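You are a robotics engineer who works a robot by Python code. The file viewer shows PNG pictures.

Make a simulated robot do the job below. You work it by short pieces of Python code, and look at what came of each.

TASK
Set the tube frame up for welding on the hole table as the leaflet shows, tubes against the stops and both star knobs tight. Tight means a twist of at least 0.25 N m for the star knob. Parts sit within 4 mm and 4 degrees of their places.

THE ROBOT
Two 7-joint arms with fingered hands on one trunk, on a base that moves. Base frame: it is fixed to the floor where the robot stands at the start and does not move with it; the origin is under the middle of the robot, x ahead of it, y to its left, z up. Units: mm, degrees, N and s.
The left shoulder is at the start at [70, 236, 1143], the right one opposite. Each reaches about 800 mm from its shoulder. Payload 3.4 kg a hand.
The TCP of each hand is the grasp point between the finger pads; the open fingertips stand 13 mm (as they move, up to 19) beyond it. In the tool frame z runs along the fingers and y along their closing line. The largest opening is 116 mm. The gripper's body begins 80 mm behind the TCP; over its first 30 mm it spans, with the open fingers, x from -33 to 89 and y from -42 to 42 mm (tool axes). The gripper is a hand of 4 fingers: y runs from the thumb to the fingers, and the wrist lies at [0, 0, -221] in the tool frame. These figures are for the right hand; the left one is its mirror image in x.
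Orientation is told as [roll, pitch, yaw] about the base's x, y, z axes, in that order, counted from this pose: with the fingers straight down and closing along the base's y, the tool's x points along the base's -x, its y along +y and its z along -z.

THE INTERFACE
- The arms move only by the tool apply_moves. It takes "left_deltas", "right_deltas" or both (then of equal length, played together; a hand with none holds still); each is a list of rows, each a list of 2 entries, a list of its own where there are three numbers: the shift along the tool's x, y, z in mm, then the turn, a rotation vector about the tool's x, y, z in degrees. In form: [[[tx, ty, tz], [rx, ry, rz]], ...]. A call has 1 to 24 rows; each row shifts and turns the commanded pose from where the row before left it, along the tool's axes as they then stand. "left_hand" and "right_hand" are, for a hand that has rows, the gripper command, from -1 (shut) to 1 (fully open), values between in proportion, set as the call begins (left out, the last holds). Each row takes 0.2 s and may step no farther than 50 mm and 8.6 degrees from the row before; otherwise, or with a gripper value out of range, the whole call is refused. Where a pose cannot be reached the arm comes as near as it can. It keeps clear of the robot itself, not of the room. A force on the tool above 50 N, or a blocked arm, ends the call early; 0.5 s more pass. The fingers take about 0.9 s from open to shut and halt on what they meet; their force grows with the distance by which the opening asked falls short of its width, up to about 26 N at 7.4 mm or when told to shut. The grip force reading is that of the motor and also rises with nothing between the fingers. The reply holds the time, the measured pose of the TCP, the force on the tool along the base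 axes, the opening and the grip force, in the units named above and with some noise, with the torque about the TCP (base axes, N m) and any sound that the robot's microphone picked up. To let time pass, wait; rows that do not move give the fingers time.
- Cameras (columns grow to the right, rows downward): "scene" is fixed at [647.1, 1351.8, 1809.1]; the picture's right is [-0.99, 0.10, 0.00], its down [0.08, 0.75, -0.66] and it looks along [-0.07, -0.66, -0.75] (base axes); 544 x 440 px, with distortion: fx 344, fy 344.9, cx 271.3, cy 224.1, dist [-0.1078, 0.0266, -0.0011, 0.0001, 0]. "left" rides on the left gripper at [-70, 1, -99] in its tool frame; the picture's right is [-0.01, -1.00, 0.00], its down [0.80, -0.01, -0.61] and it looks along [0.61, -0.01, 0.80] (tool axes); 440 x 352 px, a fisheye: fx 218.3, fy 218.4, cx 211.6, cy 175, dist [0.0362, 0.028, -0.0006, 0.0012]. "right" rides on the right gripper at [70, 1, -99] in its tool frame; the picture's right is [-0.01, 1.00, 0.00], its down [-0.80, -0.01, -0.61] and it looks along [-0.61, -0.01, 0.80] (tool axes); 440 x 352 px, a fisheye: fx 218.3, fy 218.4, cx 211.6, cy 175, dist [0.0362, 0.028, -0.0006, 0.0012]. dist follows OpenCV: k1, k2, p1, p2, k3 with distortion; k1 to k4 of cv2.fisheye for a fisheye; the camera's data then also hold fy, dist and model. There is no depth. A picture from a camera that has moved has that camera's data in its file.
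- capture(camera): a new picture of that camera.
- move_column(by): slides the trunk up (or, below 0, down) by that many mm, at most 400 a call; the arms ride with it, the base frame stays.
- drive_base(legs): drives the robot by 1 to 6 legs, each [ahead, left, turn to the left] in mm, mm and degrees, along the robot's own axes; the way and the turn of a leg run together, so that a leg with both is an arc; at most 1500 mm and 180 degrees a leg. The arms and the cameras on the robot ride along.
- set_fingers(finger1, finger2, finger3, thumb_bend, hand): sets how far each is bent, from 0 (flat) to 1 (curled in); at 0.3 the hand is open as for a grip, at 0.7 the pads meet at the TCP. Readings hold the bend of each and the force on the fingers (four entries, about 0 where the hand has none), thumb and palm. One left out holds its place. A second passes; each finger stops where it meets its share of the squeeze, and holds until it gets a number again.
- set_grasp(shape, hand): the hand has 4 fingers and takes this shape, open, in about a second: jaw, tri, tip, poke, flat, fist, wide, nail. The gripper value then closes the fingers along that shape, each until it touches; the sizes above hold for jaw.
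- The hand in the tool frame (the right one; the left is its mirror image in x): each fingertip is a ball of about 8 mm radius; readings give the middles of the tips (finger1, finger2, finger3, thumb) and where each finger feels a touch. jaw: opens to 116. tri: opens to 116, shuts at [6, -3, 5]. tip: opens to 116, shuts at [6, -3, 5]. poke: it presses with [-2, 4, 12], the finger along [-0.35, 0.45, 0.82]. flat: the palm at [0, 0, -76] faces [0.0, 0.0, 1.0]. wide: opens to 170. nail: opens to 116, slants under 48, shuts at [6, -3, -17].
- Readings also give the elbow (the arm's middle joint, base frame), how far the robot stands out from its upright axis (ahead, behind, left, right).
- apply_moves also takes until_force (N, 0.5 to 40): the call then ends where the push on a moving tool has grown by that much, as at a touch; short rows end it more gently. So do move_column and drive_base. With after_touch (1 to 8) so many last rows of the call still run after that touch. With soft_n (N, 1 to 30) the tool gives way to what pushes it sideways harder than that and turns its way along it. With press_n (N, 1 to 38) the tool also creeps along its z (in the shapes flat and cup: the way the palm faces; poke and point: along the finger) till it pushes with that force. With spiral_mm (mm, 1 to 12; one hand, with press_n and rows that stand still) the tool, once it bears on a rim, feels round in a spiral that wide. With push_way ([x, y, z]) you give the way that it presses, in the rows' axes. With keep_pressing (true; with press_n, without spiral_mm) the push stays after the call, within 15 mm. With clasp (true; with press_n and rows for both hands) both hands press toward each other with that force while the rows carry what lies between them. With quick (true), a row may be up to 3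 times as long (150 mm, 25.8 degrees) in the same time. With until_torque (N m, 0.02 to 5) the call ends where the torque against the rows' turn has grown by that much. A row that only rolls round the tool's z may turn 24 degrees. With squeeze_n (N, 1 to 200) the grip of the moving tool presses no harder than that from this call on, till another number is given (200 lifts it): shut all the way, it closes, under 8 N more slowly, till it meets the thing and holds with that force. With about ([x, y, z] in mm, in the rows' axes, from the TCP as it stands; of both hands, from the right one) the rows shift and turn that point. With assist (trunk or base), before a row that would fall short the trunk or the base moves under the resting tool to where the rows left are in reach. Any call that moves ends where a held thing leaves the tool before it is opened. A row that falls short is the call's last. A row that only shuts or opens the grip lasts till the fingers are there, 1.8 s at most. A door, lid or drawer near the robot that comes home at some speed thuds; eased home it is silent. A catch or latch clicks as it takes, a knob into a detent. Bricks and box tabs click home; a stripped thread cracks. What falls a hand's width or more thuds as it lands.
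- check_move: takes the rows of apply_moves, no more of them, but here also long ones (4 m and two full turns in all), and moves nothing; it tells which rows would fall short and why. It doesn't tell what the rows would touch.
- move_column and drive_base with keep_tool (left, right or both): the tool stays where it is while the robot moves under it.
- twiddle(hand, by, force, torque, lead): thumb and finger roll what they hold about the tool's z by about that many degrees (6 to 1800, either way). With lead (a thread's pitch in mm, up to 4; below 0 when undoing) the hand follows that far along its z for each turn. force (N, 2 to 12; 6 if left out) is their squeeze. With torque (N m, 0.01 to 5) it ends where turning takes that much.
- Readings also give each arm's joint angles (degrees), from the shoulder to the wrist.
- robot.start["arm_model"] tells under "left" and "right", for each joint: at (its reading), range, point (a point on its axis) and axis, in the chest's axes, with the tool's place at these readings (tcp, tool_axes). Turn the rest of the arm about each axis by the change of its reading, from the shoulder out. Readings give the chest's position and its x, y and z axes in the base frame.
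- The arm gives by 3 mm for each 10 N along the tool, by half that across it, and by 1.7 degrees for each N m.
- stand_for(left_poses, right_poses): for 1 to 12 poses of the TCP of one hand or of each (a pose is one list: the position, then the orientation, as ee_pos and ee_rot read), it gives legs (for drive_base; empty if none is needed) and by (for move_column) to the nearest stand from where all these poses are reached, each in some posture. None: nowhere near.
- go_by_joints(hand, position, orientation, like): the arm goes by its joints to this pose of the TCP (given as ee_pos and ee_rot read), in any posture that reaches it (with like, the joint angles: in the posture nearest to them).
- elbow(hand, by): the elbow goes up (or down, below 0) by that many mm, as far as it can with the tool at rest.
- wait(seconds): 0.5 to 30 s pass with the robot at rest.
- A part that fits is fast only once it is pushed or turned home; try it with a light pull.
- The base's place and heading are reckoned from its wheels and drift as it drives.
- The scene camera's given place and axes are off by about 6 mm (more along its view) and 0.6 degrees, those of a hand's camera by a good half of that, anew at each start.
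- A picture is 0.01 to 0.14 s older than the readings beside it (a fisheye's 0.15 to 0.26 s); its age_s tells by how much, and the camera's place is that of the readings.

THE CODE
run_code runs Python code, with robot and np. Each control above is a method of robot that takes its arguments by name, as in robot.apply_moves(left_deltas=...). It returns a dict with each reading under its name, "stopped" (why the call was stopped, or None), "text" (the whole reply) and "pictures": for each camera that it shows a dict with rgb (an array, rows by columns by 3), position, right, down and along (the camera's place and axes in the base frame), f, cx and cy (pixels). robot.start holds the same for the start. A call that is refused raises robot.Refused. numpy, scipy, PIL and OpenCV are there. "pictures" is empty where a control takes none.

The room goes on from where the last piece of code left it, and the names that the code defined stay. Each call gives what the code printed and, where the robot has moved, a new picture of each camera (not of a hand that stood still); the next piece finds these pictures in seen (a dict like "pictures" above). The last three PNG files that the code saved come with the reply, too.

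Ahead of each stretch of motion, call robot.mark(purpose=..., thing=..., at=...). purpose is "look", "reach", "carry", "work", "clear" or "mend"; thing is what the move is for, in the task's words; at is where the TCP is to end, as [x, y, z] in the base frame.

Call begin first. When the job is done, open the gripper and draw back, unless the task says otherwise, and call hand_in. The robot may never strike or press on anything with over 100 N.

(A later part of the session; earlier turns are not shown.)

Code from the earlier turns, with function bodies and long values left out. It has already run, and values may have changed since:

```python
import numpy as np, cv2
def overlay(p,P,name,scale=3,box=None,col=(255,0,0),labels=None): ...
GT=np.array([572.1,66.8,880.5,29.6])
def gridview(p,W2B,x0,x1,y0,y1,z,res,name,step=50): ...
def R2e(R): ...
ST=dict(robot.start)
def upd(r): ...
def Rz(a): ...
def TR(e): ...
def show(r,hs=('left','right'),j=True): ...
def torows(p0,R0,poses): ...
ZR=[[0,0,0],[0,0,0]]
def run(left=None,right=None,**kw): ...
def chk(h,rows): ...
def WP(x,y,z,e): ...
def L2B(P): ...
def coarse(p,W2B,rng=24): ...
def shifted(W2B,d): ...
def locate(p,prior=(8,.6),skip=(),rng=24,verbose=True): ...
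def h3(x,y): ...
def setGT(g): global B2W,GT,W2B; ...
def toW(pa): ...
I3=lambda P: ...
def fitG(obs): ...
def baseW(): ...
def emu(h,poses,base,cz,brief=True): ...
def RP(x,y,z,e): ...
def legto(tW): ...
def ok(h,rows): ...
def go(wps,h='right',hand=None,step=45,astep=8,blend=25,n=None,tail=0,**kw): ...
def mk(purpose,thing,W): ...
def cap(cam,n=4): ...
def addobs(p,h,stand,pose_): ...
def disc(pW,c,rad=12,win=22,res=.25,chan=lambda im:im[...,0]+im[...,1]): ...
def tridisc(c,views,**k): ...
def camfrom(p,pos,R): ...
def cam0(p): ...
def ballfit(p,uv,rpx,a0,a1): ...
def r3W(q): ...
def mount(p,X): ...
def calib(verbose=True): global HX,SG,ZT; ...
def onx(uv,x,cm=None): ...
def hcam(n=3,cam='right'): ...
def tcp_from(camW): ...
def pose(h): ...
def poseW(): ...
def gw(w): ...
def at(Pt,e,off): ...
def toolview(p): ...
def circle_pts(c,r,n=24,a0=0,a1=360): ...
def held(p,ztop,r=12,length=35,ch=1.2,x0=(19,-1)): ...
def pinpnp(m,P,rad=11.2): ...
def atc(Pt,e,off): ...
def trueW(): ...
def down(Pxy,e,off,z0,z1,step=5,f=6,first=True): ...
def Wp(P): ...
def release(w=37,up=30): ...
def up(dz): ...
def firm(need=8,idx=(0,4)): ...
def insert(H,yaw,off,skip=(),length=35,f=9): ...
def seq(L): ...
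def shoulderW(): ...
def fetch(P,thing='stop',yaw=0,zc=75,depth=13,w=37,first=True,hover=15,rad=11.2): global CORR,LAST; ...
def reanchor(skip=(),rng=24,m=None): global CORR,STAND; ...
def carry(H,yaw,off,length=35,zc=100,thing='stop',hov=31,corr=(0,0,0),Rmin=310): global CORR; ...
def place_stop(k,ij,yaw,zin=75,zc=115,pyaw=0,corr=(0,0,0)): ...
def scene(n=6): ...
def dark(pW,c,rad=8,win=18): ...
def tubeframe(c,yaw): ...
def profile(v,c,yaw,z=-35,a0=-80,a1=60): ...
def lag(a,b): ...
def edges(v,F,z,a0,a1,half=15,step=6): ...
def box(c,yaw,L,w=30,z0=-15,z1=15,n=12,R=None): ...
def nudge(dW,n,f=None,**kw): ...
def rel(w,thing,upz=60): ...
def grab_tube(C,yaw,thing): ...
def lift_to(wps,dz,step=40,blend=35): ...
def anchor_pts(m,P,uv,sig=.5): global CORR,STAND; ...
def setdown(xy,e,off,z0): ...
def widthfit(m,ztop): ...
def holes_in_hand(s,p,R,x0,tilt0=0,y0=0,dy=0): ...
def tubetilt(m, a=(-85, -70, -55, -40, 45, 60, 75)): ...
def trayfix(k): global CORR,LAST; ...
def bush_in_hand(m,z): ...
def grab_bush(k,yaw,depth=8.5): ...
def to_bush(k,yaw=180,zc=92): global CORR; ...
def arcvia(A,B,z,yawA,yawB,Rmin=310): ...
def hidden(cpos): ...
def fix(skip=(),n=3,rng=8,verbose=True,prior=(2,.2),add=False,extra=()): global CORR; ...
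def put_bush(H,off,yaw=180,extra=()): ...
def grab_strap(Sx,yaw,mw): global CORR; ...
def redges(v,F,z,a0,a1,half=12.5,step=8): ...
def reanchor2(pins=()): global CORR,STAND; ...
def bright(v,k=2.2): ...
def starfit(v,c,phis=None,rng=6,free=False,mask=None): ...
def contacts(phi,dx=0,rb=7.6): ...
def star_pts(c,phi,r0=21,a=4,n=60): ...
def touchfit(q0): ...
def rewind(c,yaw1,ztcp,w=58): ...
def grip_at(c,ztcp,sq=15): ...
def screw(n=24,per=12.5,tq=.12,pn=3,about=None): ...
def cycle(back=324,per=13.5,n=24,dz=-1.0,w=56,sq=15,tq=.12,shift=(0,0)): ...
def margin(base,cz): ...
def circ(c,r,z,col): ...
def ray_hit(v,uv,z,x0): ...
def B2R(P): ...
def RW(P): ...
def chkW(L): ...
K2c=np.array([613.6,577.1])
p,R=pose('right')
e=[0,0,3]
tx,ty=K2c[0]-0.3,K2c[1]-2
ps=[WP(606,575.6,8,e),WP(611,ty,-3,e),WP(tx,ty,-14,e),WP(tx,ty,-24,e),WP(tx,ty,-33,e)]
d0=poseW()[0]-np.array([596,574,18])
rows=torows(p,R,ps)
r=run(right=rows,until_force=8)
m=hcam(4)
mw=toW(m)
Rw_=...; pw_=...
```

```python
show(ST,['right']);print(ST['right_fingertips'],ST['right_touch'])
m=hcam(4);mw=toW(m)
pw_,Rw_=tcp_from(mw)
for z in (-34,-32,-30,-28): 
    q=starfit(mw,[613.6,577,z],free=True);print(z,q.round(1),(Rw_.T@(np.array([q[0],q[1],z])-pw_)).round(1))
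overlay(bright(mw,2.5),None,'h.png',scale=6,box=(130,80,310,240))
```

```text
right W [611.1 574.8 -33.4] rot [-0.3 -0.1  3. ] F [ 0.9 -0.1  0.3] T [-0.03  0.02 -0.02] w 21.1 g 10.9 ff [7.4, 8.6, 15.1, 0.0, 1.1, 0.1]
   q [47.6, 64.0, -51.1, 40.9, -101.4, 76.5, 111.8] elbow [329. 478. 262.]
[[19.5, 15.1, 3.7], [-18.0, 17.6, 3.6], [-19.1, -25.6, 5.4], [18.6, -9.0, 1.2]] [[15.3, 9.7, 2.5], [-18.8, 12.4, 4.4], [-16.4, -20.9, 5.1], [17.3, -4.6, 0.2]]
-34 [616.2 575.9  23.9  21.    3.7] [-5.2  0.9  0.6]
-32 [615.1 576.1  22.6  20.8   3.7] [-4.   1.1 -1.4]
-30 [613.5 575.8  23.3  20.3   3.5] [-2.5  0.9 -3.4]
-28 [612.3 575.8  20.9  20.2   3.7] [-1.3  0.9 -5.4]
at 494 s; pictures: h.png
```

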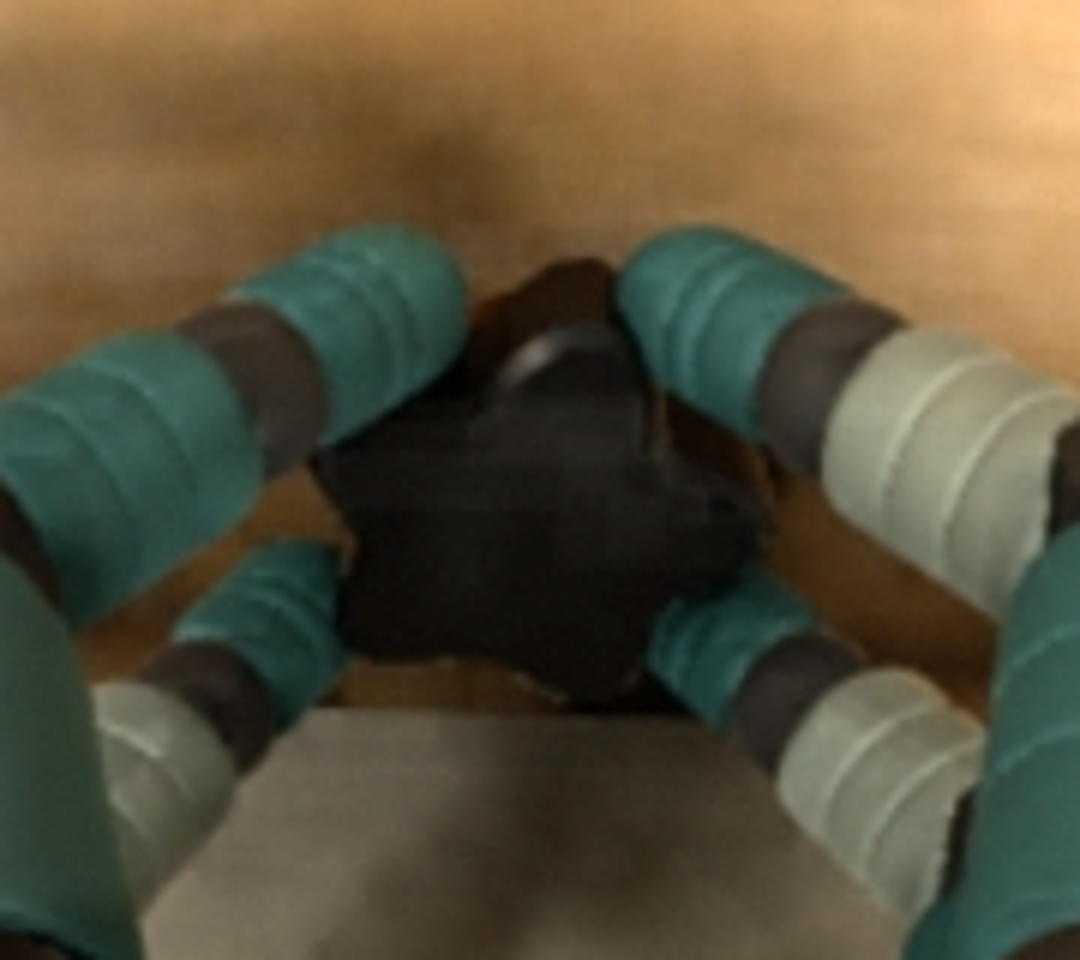

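```python
upd(robot.wait(seconds=0.7))
show(ST,['right']);print(ST['right_fingertips'],ST['right_touch']);print(touchfit([-2,1,15]))
m=hcam(4);mw=toW(m)
pw_,Rw_=tcp_from(mw)
for z in (-34,-32,-30,-28): 
    q=starfit(mw,[613.6,577,z],free=True);print(z,q.round(1),(Rw_.T@(np.array([q[0],q[1],z])-pw_)).round(1))
overlay(bright(mw,2.5),None,'h.png',scale=6,box=(130,80,310,240))
```

```text
right W [611.1 574.8 -33.4] rot [-0.3 -0.2  3. ] F [0.5 1.1 0.4] T [0.01 0.02 0.02] w 22.4 g 10.0 ff [6.3, 7.9, 13.8, 0.1, 0.6, 0.1]
   q [47.6, 64.0, -51.1, 40.9, -101.4, 76.5, 111.8] elbow [329. 478. 262.]
[[19.5, 15.1, 3.7], [-18.3, 17.1, 3.6], [-19.1, -25.6, 5.4], [18.4, -10.0, 1.7]] [[16.0, 10.1, 3.8], [-18.6, 12.1, 4.4], [-17.3, -21.5, 4.9], [18.6, -2.8, 0.0]]
(array([-2.2, -1.3, 14.8]), array([ 0.2,  0.2,  0.3,  0.1, -0. ]))
-34 [616.1 574.   22.7  21.2   3.8] [-5.  -1.1  0.6]
-32 [614.7 573.9  22.7  20.8   3.8] [-3.6 -1.1 -1.4]
-30 [613.2 573.8  22.6  20.4   3.7] [-2.1 -1.1 -3.4]
-28 [612.5 573.6  21.7  20.2   4.1] [-1.3 -1.3 -5.4]
at 495 s; pictures: scene, h.png
```

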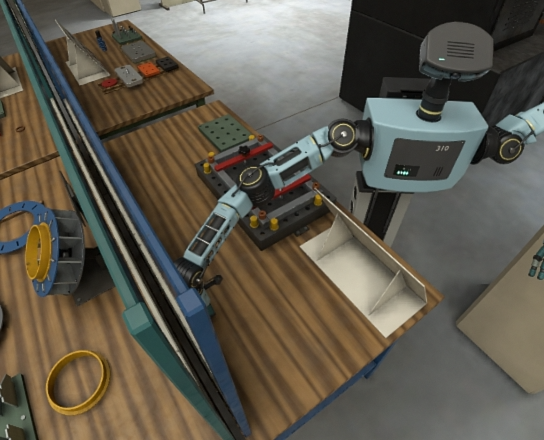

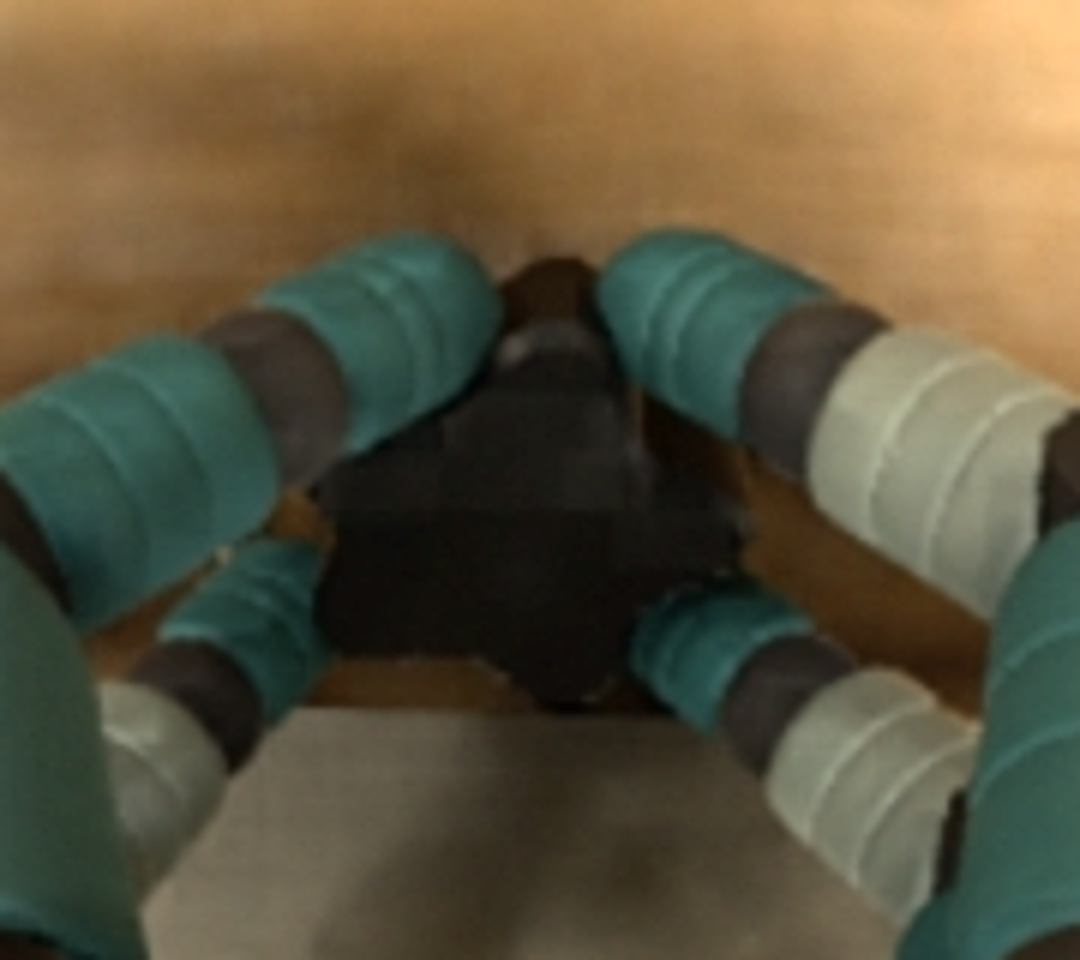

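```python
mk('carry','second star knob',[150,350,82])
p,R=pose('right')
rows=torows(p,R,[(p+[0,0,5],R),(p+[0,0,14],R)])
r=run(right=rows);print(r['stopped'],ST['right_finger forces'],ST['right_fingertips'],(Rz(-GT[3])@ST['right_force']).round(1))
assert not r['stopped'] and min(ST['right_finger forces'][:3])>3
r=go([WP(590,571,30,[0,0,3]),WP(520,545,110,[0,0,25]),WP(345,470,150,[0,0,125])],step=35,blend=40);show(r,['right'])
print(ST['right_fingertips'],ST['right_touch']);print(touchfit([-2,-1,15]))
m=hcam(4)
overlay(bright(toW(m),1.5),None,'h.png',scale=6,box=(130,80,310,240))
```

```text
None [9.2, 10.6, 17.5, 0.1, 2.5, 0.1] [[18.6, 14.3, 2.5], [-18.3, 17.1, 3.6], [-19.1, -25.6, 5.4], [20.3, -8.6, 1.1]] [-0.6  0.1 -0.7]
right W [343.8 471.3 151. ] rot [-3.000e-01  1.000e-01  1.253e+02] F [-0.8 -0.6 -0.7] T [ 0.04  0.01 -0.02] w 20.8 g 14.9 ff [10.0, 11.8, 18.6, 0.0, 2.8, 0.0]
   q [60.6, 142.9, -72.2, 134.4, -73.7, 73.2, 10.4] elbow [117. 278. 451.]
  > right joints allow a turn about the tool's z of: [160.0, -180.0]
[[18.5, 13.7, 2.2], [-18.3, 17.1, 3.6], [-19.1, -25.6, 5.4], [20.3, -8.6, 1.1]] [[17.0, 9.3, 3.2], [-18.5, 11.8, 4.2], [-16.6, -21.6, 4.9], [18.5, -2.4, 0.9]]
(array([-2.6, -1.4, 14.9]), array([-0.1, -0.1, -0.1, -0. , -0. ]))
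at 500 s; pictures: scene, right, h.png
```

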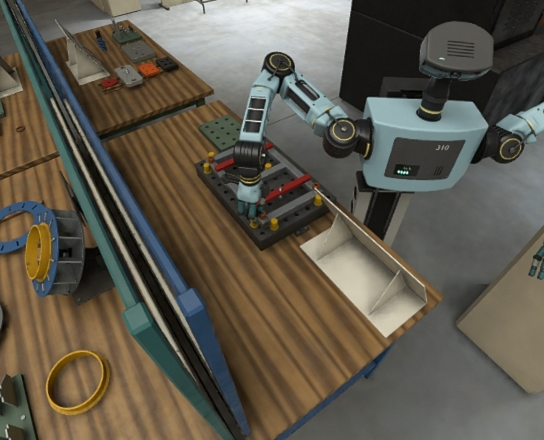

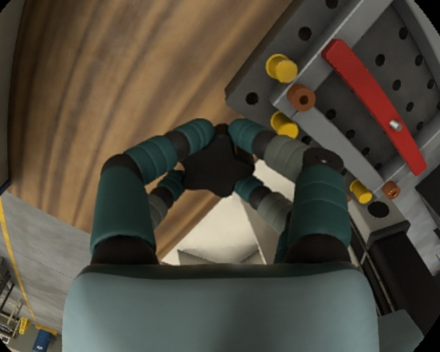

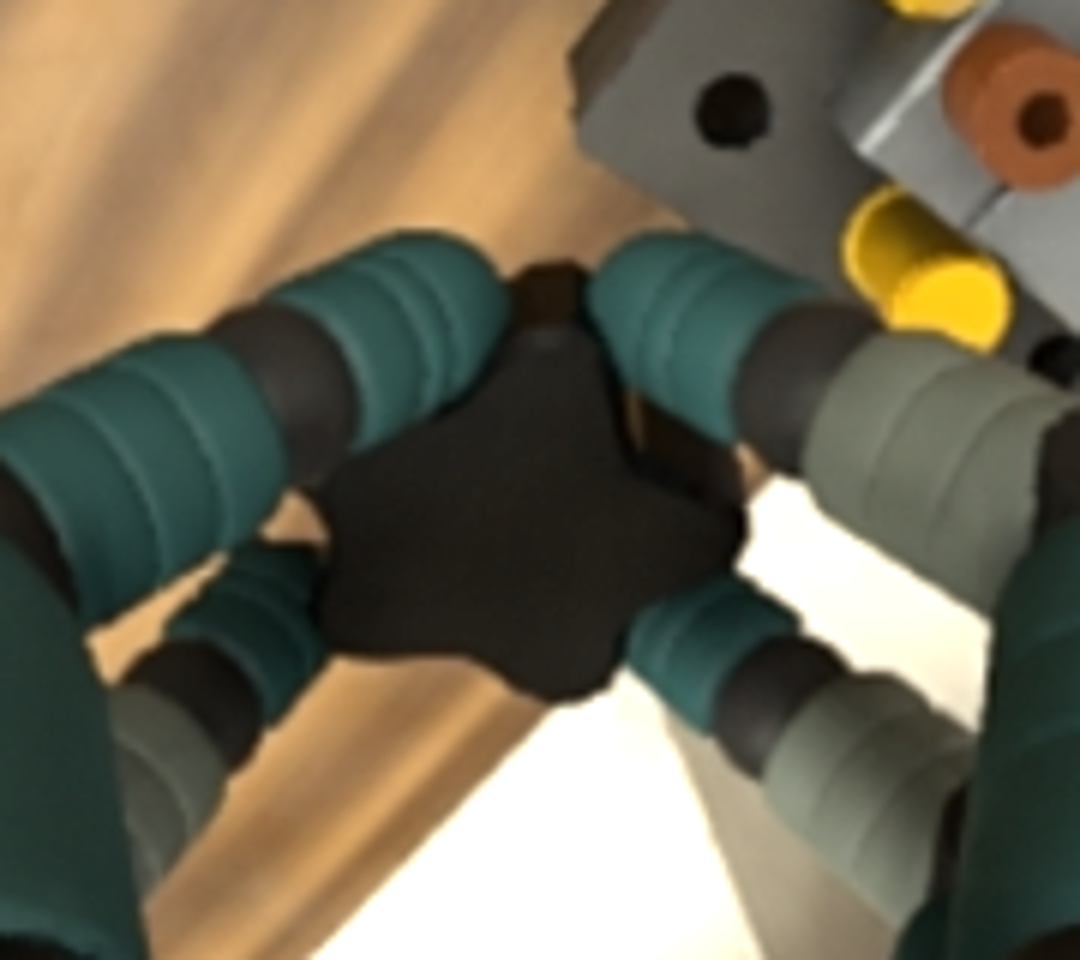

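```python
b=baseW();h=np.radians(b[2]);u=np.array([np.cos(h),np.sin(h)])
for back in (240,270,300,330):
    bb=b[:2]-back*u;p1=poseW()[0][:2]-back*u
    L=[(p1[0],p1[1],151,125),(150,340,130,220),(150,350,110,305),(150,350,80,305),(150,350,76,200),(150,350,74,90),(150,350,72,-20)]
    t=emu('right',seq(L),(bb[0],bb[1],b[2]),1230)
    print(back,bb.round(),p1.round(),t[:300])
```

```text
240 [-304.  423.] [198. 280.] right hand would fall short: row 2, 3, 4, 5, 6, 7 (row 2: joint 4 at its end (1 is at the shoulder); short by 15.0 mm and 16.0 degrees; the last pose is in reach with the trunk moved by 50.0 mm; with assist the robot looks for a place from which the rows are in reach)
270 [-323.  400.] [180. 257.] every row is in reach
300 [-341.  376.] [162. 233.] every row is in reach
330 [-359.  352.] [144. 209.] every row is in reach
at 500 s; pictures: scene
```

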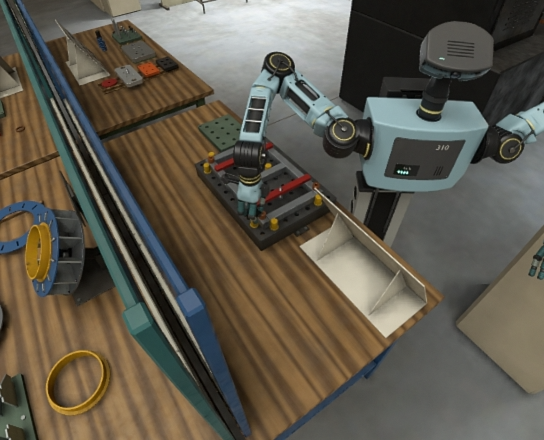

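```python
s=scene(3)
for uv in [(454.5,169.5),(380,123),(520,122)]:
    print(ray_hit(s,np.array(uv),-GT[2],[-800,0]).round())
c=ray_hit(s,np.array([454.5,169.5]),-GT[2],[-800,0]);bb=baseW()[:2]-295*u
print(np.linalg.norm(c-bb));assert np.linalg.norm(c-bb)>500
mk('carry','second star knob',[150,350,82])
r=upd(robot.drive_base(legs=[[-295,0,0]]));show(r,['right']);print(baseW())
m,aw=reanchor2()
overlay(aw,np.array([[50.*i,50.*j,0] for i in range(7) for j in range(10)]+[[150,350,56]]),'h.png')
```

```text
[-1731.   218.]
[-1711.  -596.]
[-2927.   177.]
1402.893931828652
right W [165.2 234.6 152. ] rot [ -0.2   0.  124.9] F [-0.4  0.   0.1] T [0.01 0.01 0.03] w 21.2 g 14.6 ff [9.9, 11.8, 18.6, 0.0, 2.8, 0.0]
   q [60.7, 142.8, -72.2, 134.3, -73.7, 73.3, 10.4] elbow [-57.  45. 452.]
[-330.51720538  385.67730723   52.6919831 ]
(np.float64(6.649673956800667), 2, -1)
marks 5 0 rms 0.08 true [165.6 238.  150.8] [-2.20e-01 -6.00e-02  1.25e+02] corr [ 0.5  3.4 -1.2]
base [-330.4  387.9   52.8] [-0.  -0.   1.2]
at 503 s; pictures: scene, right, left, h.png
```

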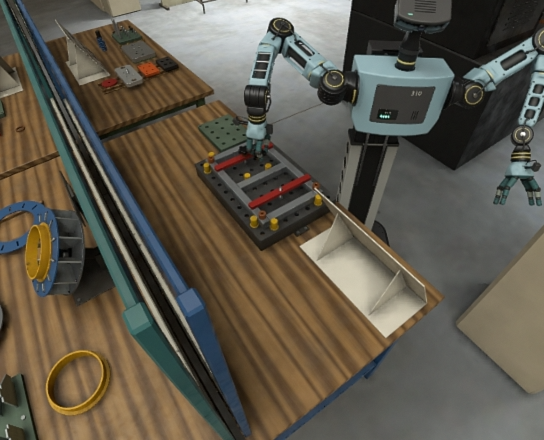

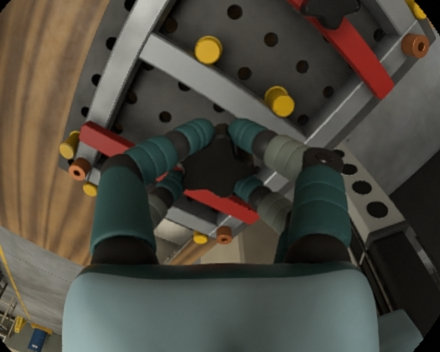

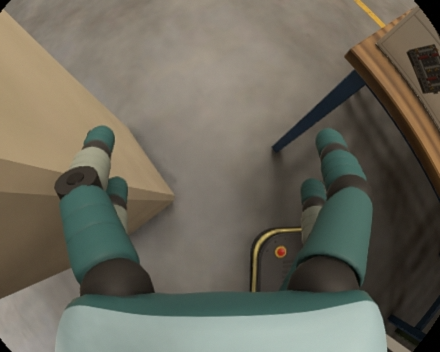

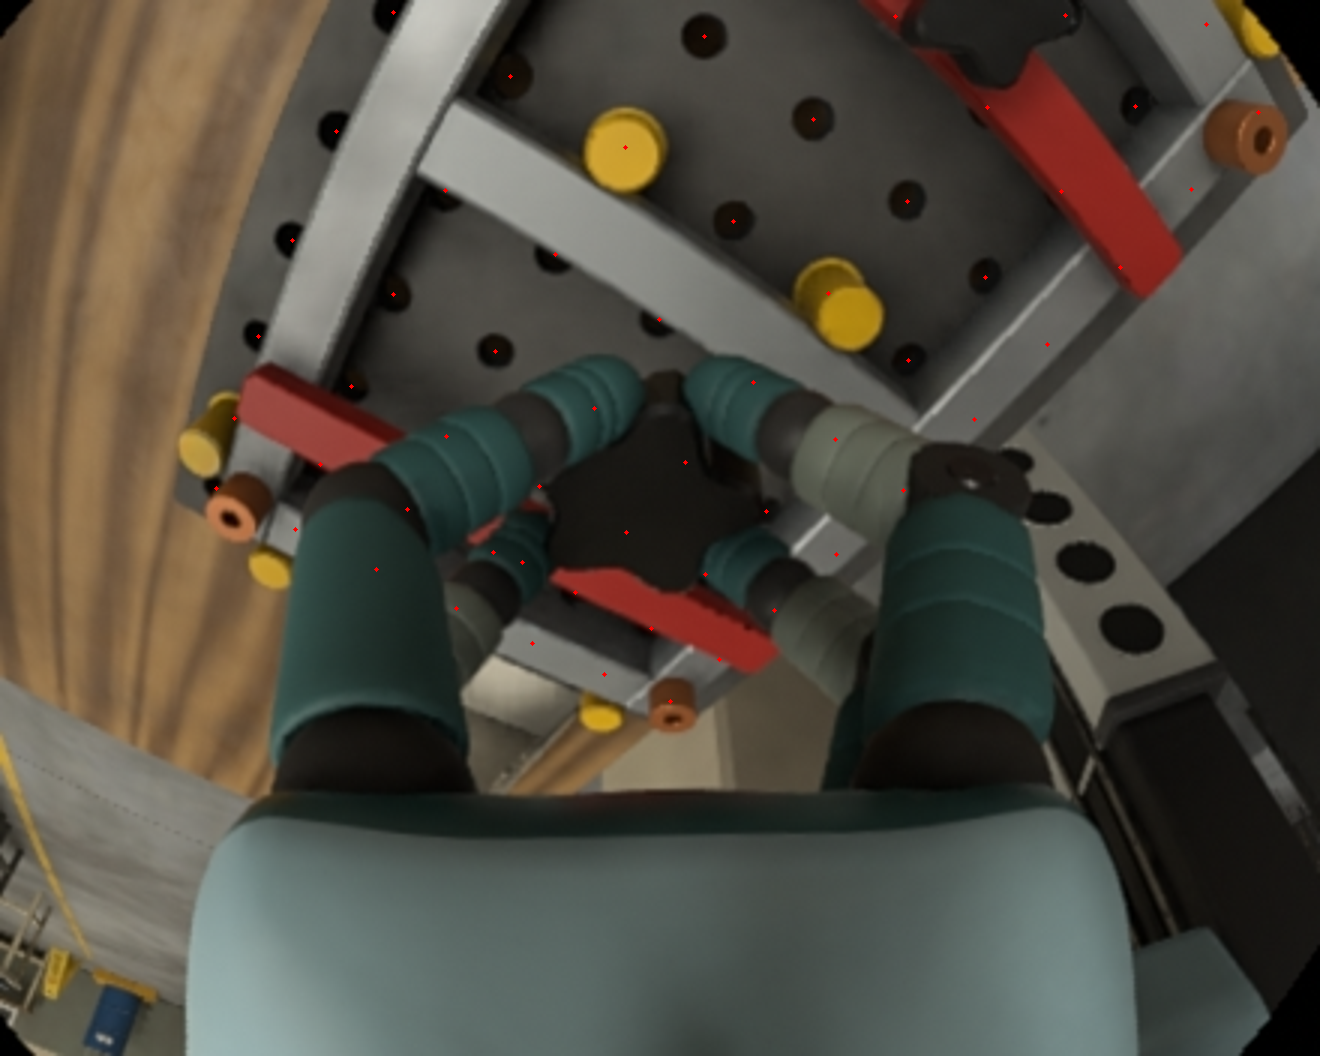

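```python
oK2=np.array([-2.4,-1.3,-3.0])
e=[0,0,293]
r=go([atc([156,305,135],[0,0,209],oK2),atc([150,350,104],e,oK2)],step=30,astep=8.3,blend=20);show(r,['right'])
print(ST['right_fingertips'],ST['right_touch']);print(touchfit([-2,-1,15]))
m,pw,p,R=fix()
for z in (-1,-3,-5,-7):
    c=p+R@np.array([oK2[0],oK2[1],z]);q=starfit(pw,c,free=True);print(z,q.round(1),(R.T@(np.array([q[0],q[1],c[2]])-p)).round(1))
overlay(pw,np.array([[50.*i,50.*j,0] for i in range(7) for j in range(10)]+[[150,350,56],[150,350,44.5]]),'h.png')
```

```text
right W [151.2 354.3 100.5] rot [  0.1   0.1 -67.1] F [ 0.1 -0.5 -0.4] T [-0.02 -0.03 -0.01] w 21.1 g 15.3 ff [10.3, 11.7, 19.2, 0.1, 3.5, 0.0]
   q [61.4, 116.5, -72.7, 137.8, -88.0, 74.9, -127.3] elbow [ 51.  77. 398.]
  > right joints allow a turn about the tool's z of: [300.0, -40.0]
[[19.5, 14.2, 3.2], [-18.3, 17.1, 3.6], [-19.1, -25.6, 5.4], [20.3, -8.6, 1.1]] [[17.3, 8.9, 2.6], [-19.4, 11.0, 3.7], [-17.6, -22.1, 5.3], [16.8, -3.7, 0.2]]
(array([-3. , -1.9, 15.7]), array([ 0.1, -0.1,  0. , -0.1,  0.2]))
marks 3 0 rms 0.06 true [151.6 352.9 100.9] [  0.18   0.12 -67.29] corr [ 0.4 -1.4  0.4]
-1 [151.7 347.3  21.9  20.1   4. ] [-5.2 -2.1 -1. ]
-3 [151.3 348.7  22.9  19.9   4.4] [-3.7 -1.9 -3. ]
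-5 [151.1 350.4  25.7  19.8   4.2] [-2.1 -1.5 -5. ]
-7 [150.1 351.4  23.   19.1   4.2] [-0.8 -2.  -7. ]
at 508 s; pictures: scene, right, h.png
```

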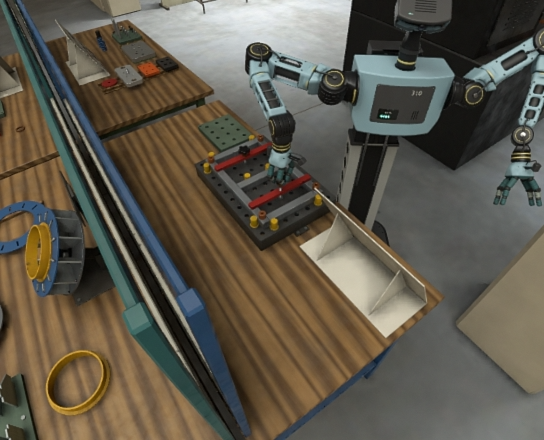

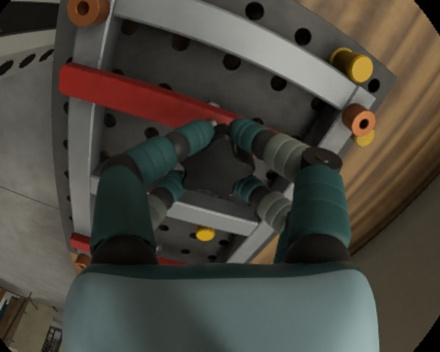

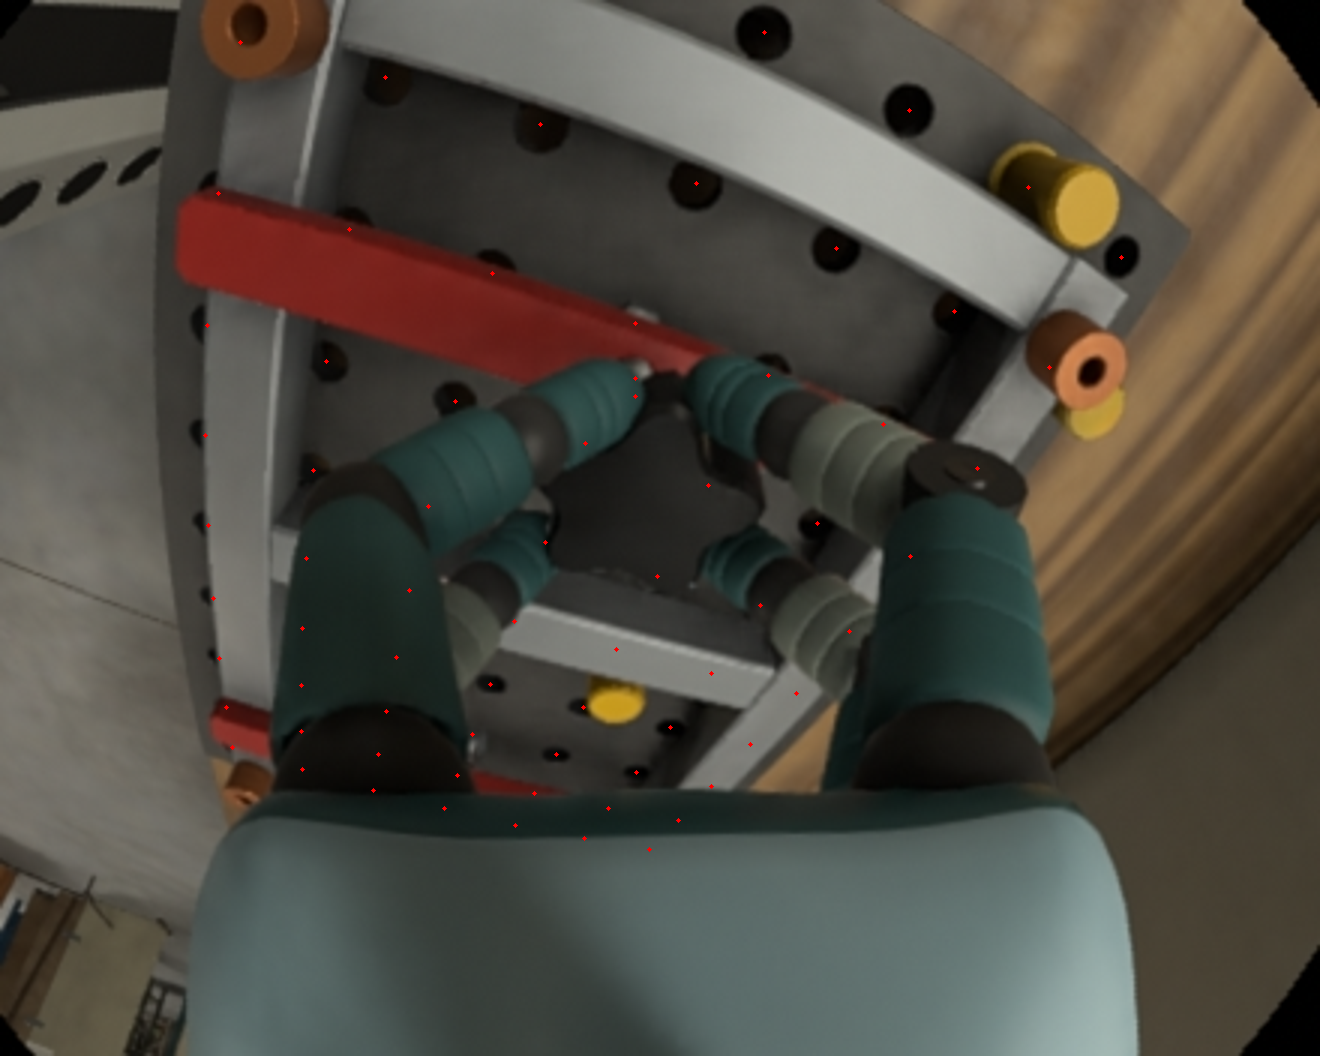

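```python
oK2=np.array([-2.7,-1.7,-4.3])
p,R=pose('right');Rt=trueW()[1];e=[0,0,R2e(Rt)[2]]
ps=[atc([150,350,z],e,oK2) for z in (99,94,90,87,84.5,82,80,78.5)]
r=run(right=torows(p,R,ps),until_force=3.5);show(r,['right']);print(ST['right_fingertips'])
m,pw,p,R=fix();print('knob top centre',(p+R@oK2).round(1))
for z in (-3,-5,-7):
    c=p+R@np.array([oK2[0],oK2[1],z]);q=starfit(pw,c,free=True);print(z,q.round(1),(R.T@(np.array([q[0],q[1],c[2]])-p)).round(1))
overlay(pw,None,'h.png')
```

```text
STOPPED: stopped in row 8 (right hand): the force on the tool changed by as much as was asked; the commanded pose now lies on the row's line, as far along as the tool got
right W [149.9 352.6  79.7] rot [  0.1   0.2 -67. ] F [-0.2  1.1 -0.1] T [-0.01  0.    0.02] w 21.4 g 15.3 ff [11.1, 12.2, 19.6, 0.0, 3.9, 0.0]
   q [60.9, 115.4, -76.9, 137.7, -91.8, 71.9, -126.2] elbow [ 56.  79. 394.]
  > right joints allow a turn about the tool's z of: [290.0, -40.0]
  > stopped in row 8 (right hand): the force on the tool changed by as much as was asked; the commanded pose now lies on the row's line, as far along as the tool got
[[19.5, 14.2, 3.2], [-19.1, 16.1, 3.7], [-19.1, -25.6, 5.4], [20.3, -8.6, 1.1]]
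marks 3 0 rms 0.02 true [149.4 351.5  79.6] [  0.12   0.19 -67.14] corr [-0.5 -1.1 -0.1]
knob top centre [148.9 348.3  83.9]
-3 [149.4 347.7  25.8  20.1   4. ] [-3.5 -1.5 -3. ]
-5 [148.8 349.1  25.7  19.8   4. ] [-2.  -1.5 -5. ]
-7 [147.9 350.6  23.9  19.8   3.5] [-0.2 -1.7 -7. ]
at 510 s; pictures: scene, right, h.png
```

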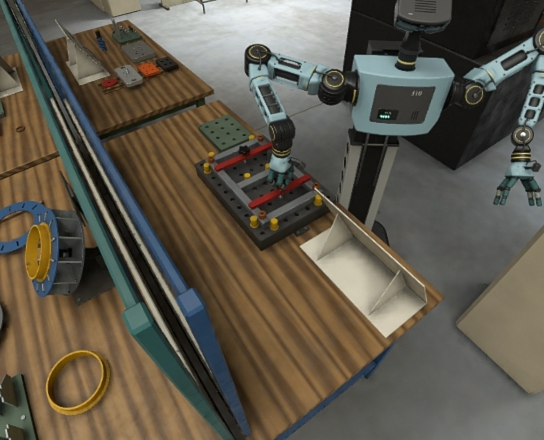

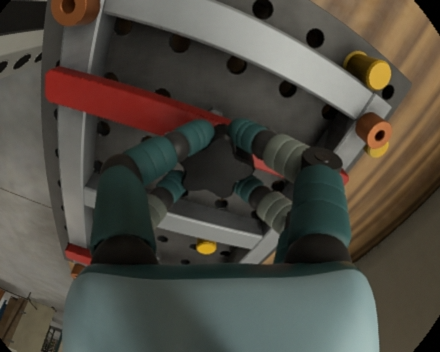

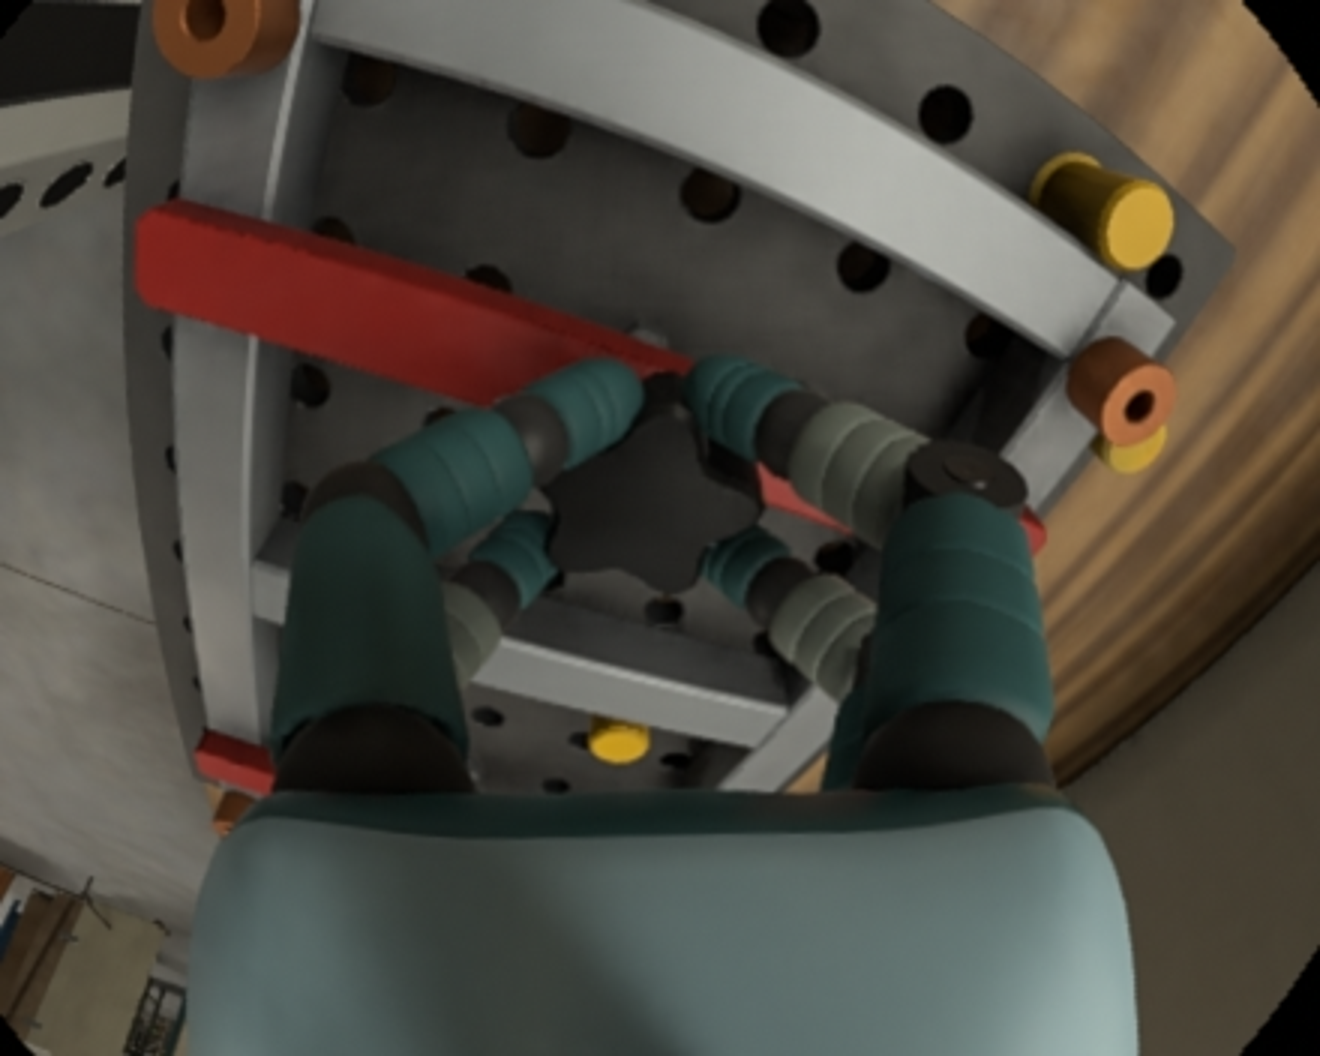

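```python
mk('work','second star knob',[150,350,74])
d=(R.T@np.array([.6,.7,0])).round(2).tolist()
r=run(right=[[d,[0,0,6]]]+[[[0,0,0],[0,0,12]]]*23,about=[-2.4,-1.3,0],press_n=4,until_torque=0.3);show(r,['right'])
print(ST['right_fingertips'],touchfit([-2,-1,15]))
m,pw,p,R=fix();print('knob top centre',(p+R@oK2).round(1))
for z in (79,80,81,82,83,84):
    print(z,starfit(pw,[150,350,z],free=True).round(2))
overlay(pw,None,'h.png')
```

```text
right W [147.1 352.2  78.4] rot [-0.3 -0.2 11. ] F [ 0.5 -0.9  2. ] T [-0.17 -0.23  0.05] w 20.8 g 14.6 ff [9.3, 12.7, 19.9, 0.0, 2.6, 0.0]
   q [50.0, 117.1, -68.9, 138.4, -90.5, 67.2, 156.6] elbow [ 56.  86. 416.]
  > right joints allow a turn about the tool's z of: [10.0, -320.0]
[[19.5, 14.2, 3.2], [-19.2, 17.6, 3.8], [-19.1, -25.6, 5.4], [20.3, -8.6, 1.1]] (array([-1.9, -2.2, 14.7]), array([-0.3, -0.2, -0.4, -0.2, -0.1]))
marks 5 0 rms 0.08 true [147.  351.4  78. ] [-0.29 -0.29 11.52] corr [-0.1 -0.8 -0.4]
knob top centre [150.  350.3  82.3]
79 [153.12 351.13  32.51  19.69   3.85]
80 [151.96 350.75  31.57  19.85   4.28]
81 [151.45 350.65  31.24  19.65   4.29]
82 [150.93 350.73  32.45  19.12   3.73]
83 [149.99 350.37  31.26  19.27   4.23]
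84 [149.26 350.21  31.18  19.07   4.19]
at 515 s; pictures: scene, right, h.png
```

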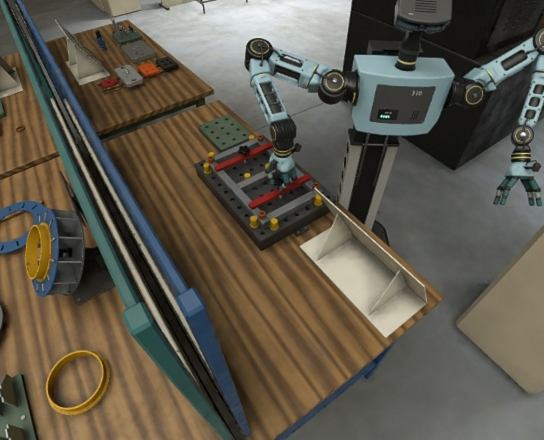

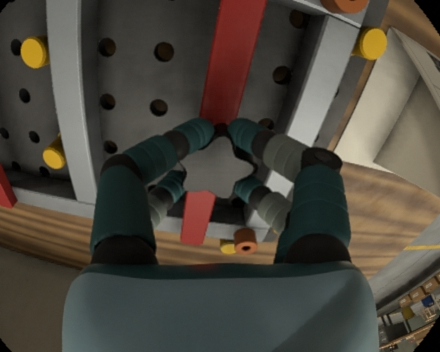

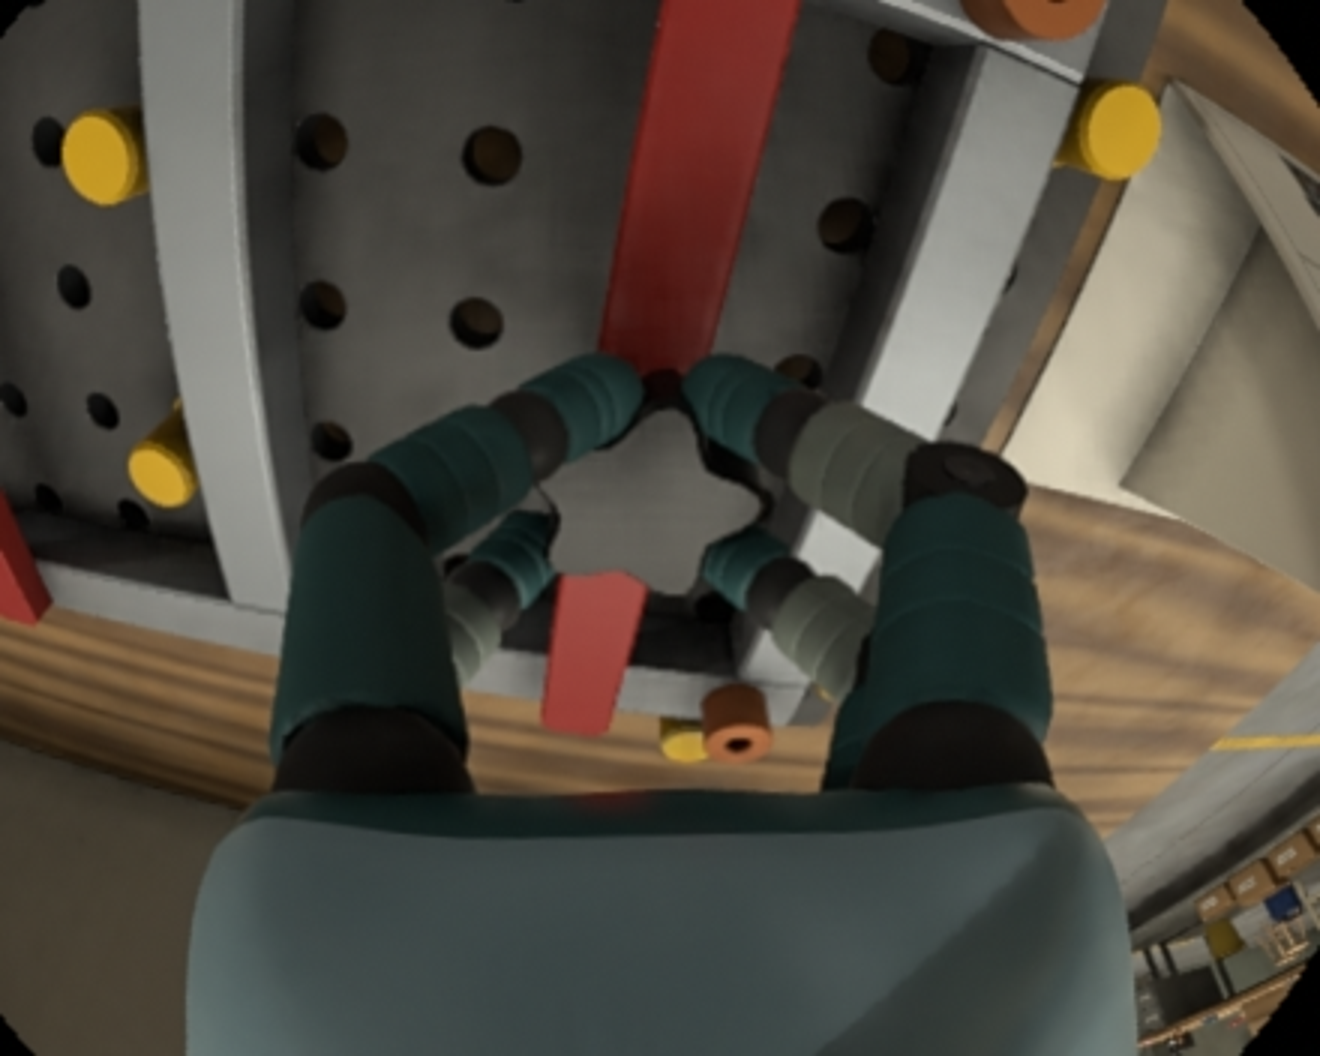

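```python
r=rewind([150,350],301.4,79.5,w=56)
m,pw,p,R=fix()
for z in (80,81,82,83,84):
    print(z,starfit(pw,[150,350,z],free=True).round(2))
overlay(pw,None,'h.png')
```

```text
right W [149.6 349.6  79.7] rot [ -0.3   0.2 -59.1] F [ 0.4 -0.2 -0.5] T [0.01 0.03 0.02] w 56.3 g 0.1 ff [0.1, 0.0, 0.1, 0.0, 0.0, 0.0]
   q [51.5, 117.2, -70.2, 137.6, -89.6, 67.6, -134.9] elbow [ 53.  84. 414.]
  > right joints allow a turn about the tool's z of: [300.0, -30.0]
no landmarks
80 [150.41 348.3   31.14  20.31   3.86]
81 [150.05 348.88  31.1   20.1    3.84]
82 [150.82 349.79  33.4   20.08   3.94]
83 [149.31 350.01  31.1   19.73   3.75]
84 [148.86 350.83  30.    19.88   3.7 ]
at 520 s; pictures: scene, right, h.png
```

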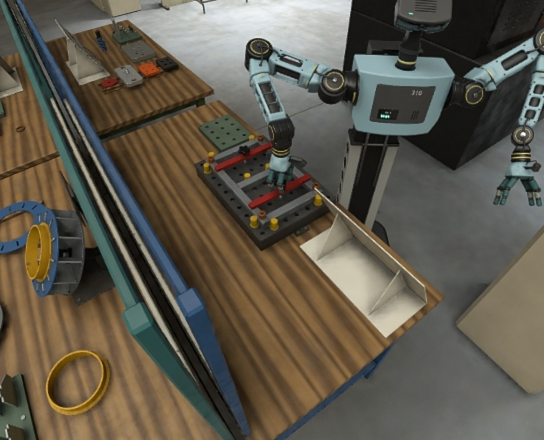

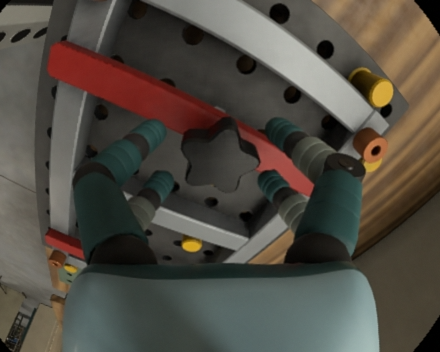

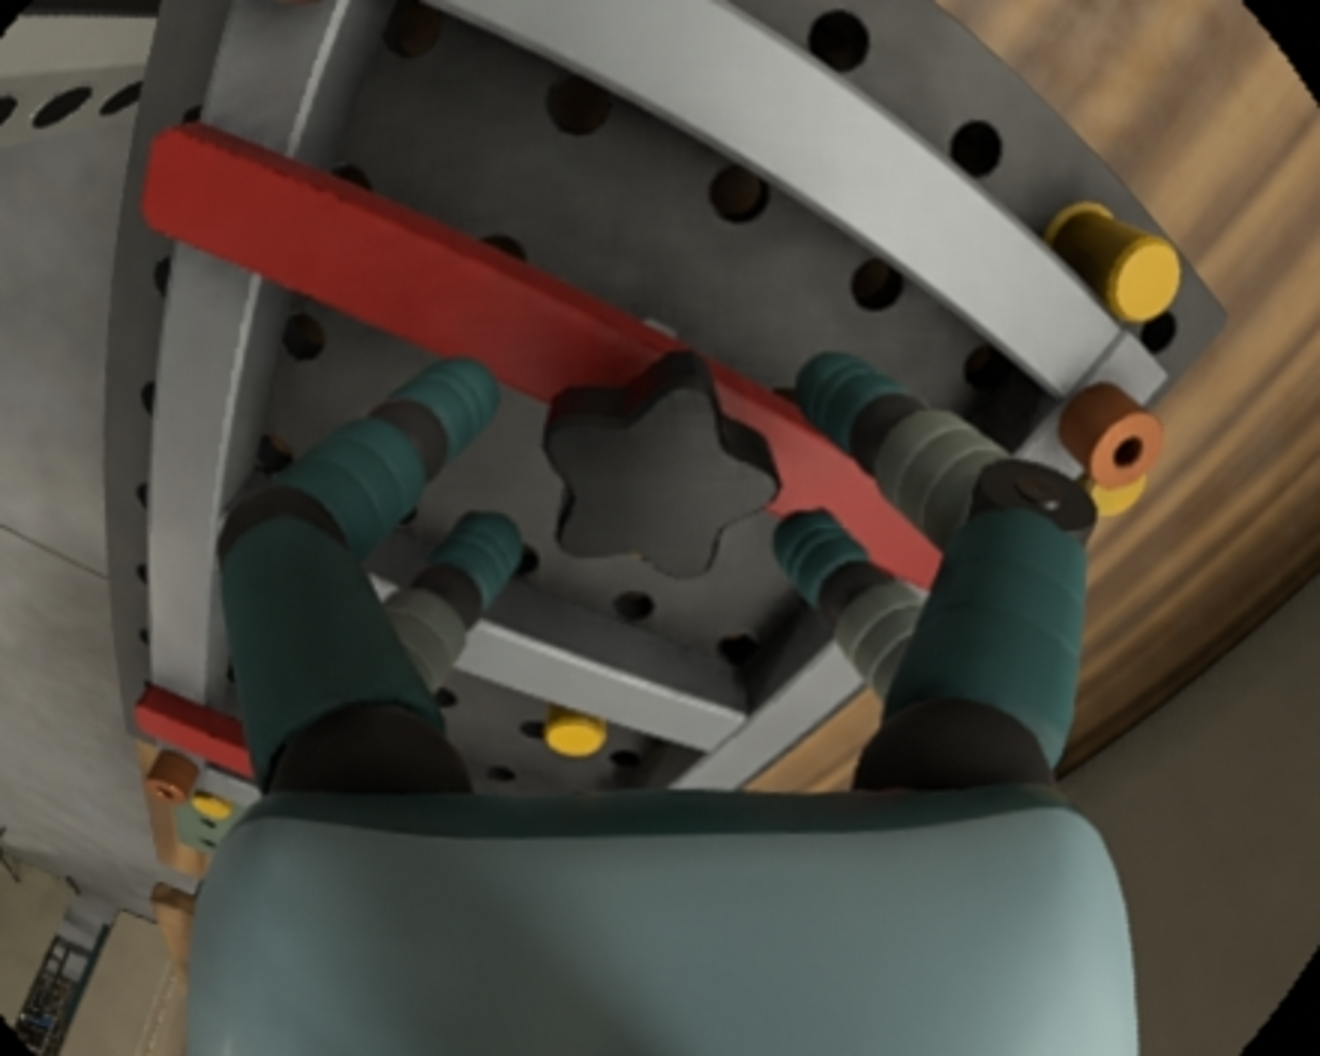

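```python
r=grip_at([150,350],79.3);firm(need=6);print(ST['right_finger forces'],ST['right_touch'])
r=screw(n=24,per=12,tq=.15)
m,pw,p,R=fix()
for z in (79,80,81,82,83):
    print(z,starfit(pw,[150,350,z],free=True).round(2))
```

```text
[10.0, 10.2, 11.8, 0.0, 8.5, 0.0] [[16.9, 10.7, 4.1], [-18.3, 11.5, 4.0], [-16.2, -21.3, 4.4], [15.2, -18.7, 4.3]]
right W [149.3 351.9  78. ] rot [ 0.   0.3 12.6] F [-2.6 -0.9  0. ] T [ 0.   -0.12  0.04] w 28.3 g 14.6 ff [12.4, 15.1, 16.4, 0.1, 12.7, 0.0]
   q [40.7, 118.8, -62.3, 137.4, -87.2, 62.6, 153.5] elbow [ 60.  97. 435.]
  > right joints allow a turn about the tool's z of: [20.0, -320.0]
turned 288.1 dz -1.6
marks 5 0 rms 0.08 true [148.8 350.4  78.2] [-0.07  0.19 13.32] corr [-0.5 -1.5  0.1]
79 [151.91 350.91  32.85  19.79   3.96]
80 [151.49 350.04  35.46  19.78   4.01]
81 [150.57 350.57  32.95  19.41   3.88]
82 [149.88 350.39  32.78  19.22   3.83]
83 [149.19 350.24  32.83  19.05   3.81]
at 528 s; pictures: scene, right
```

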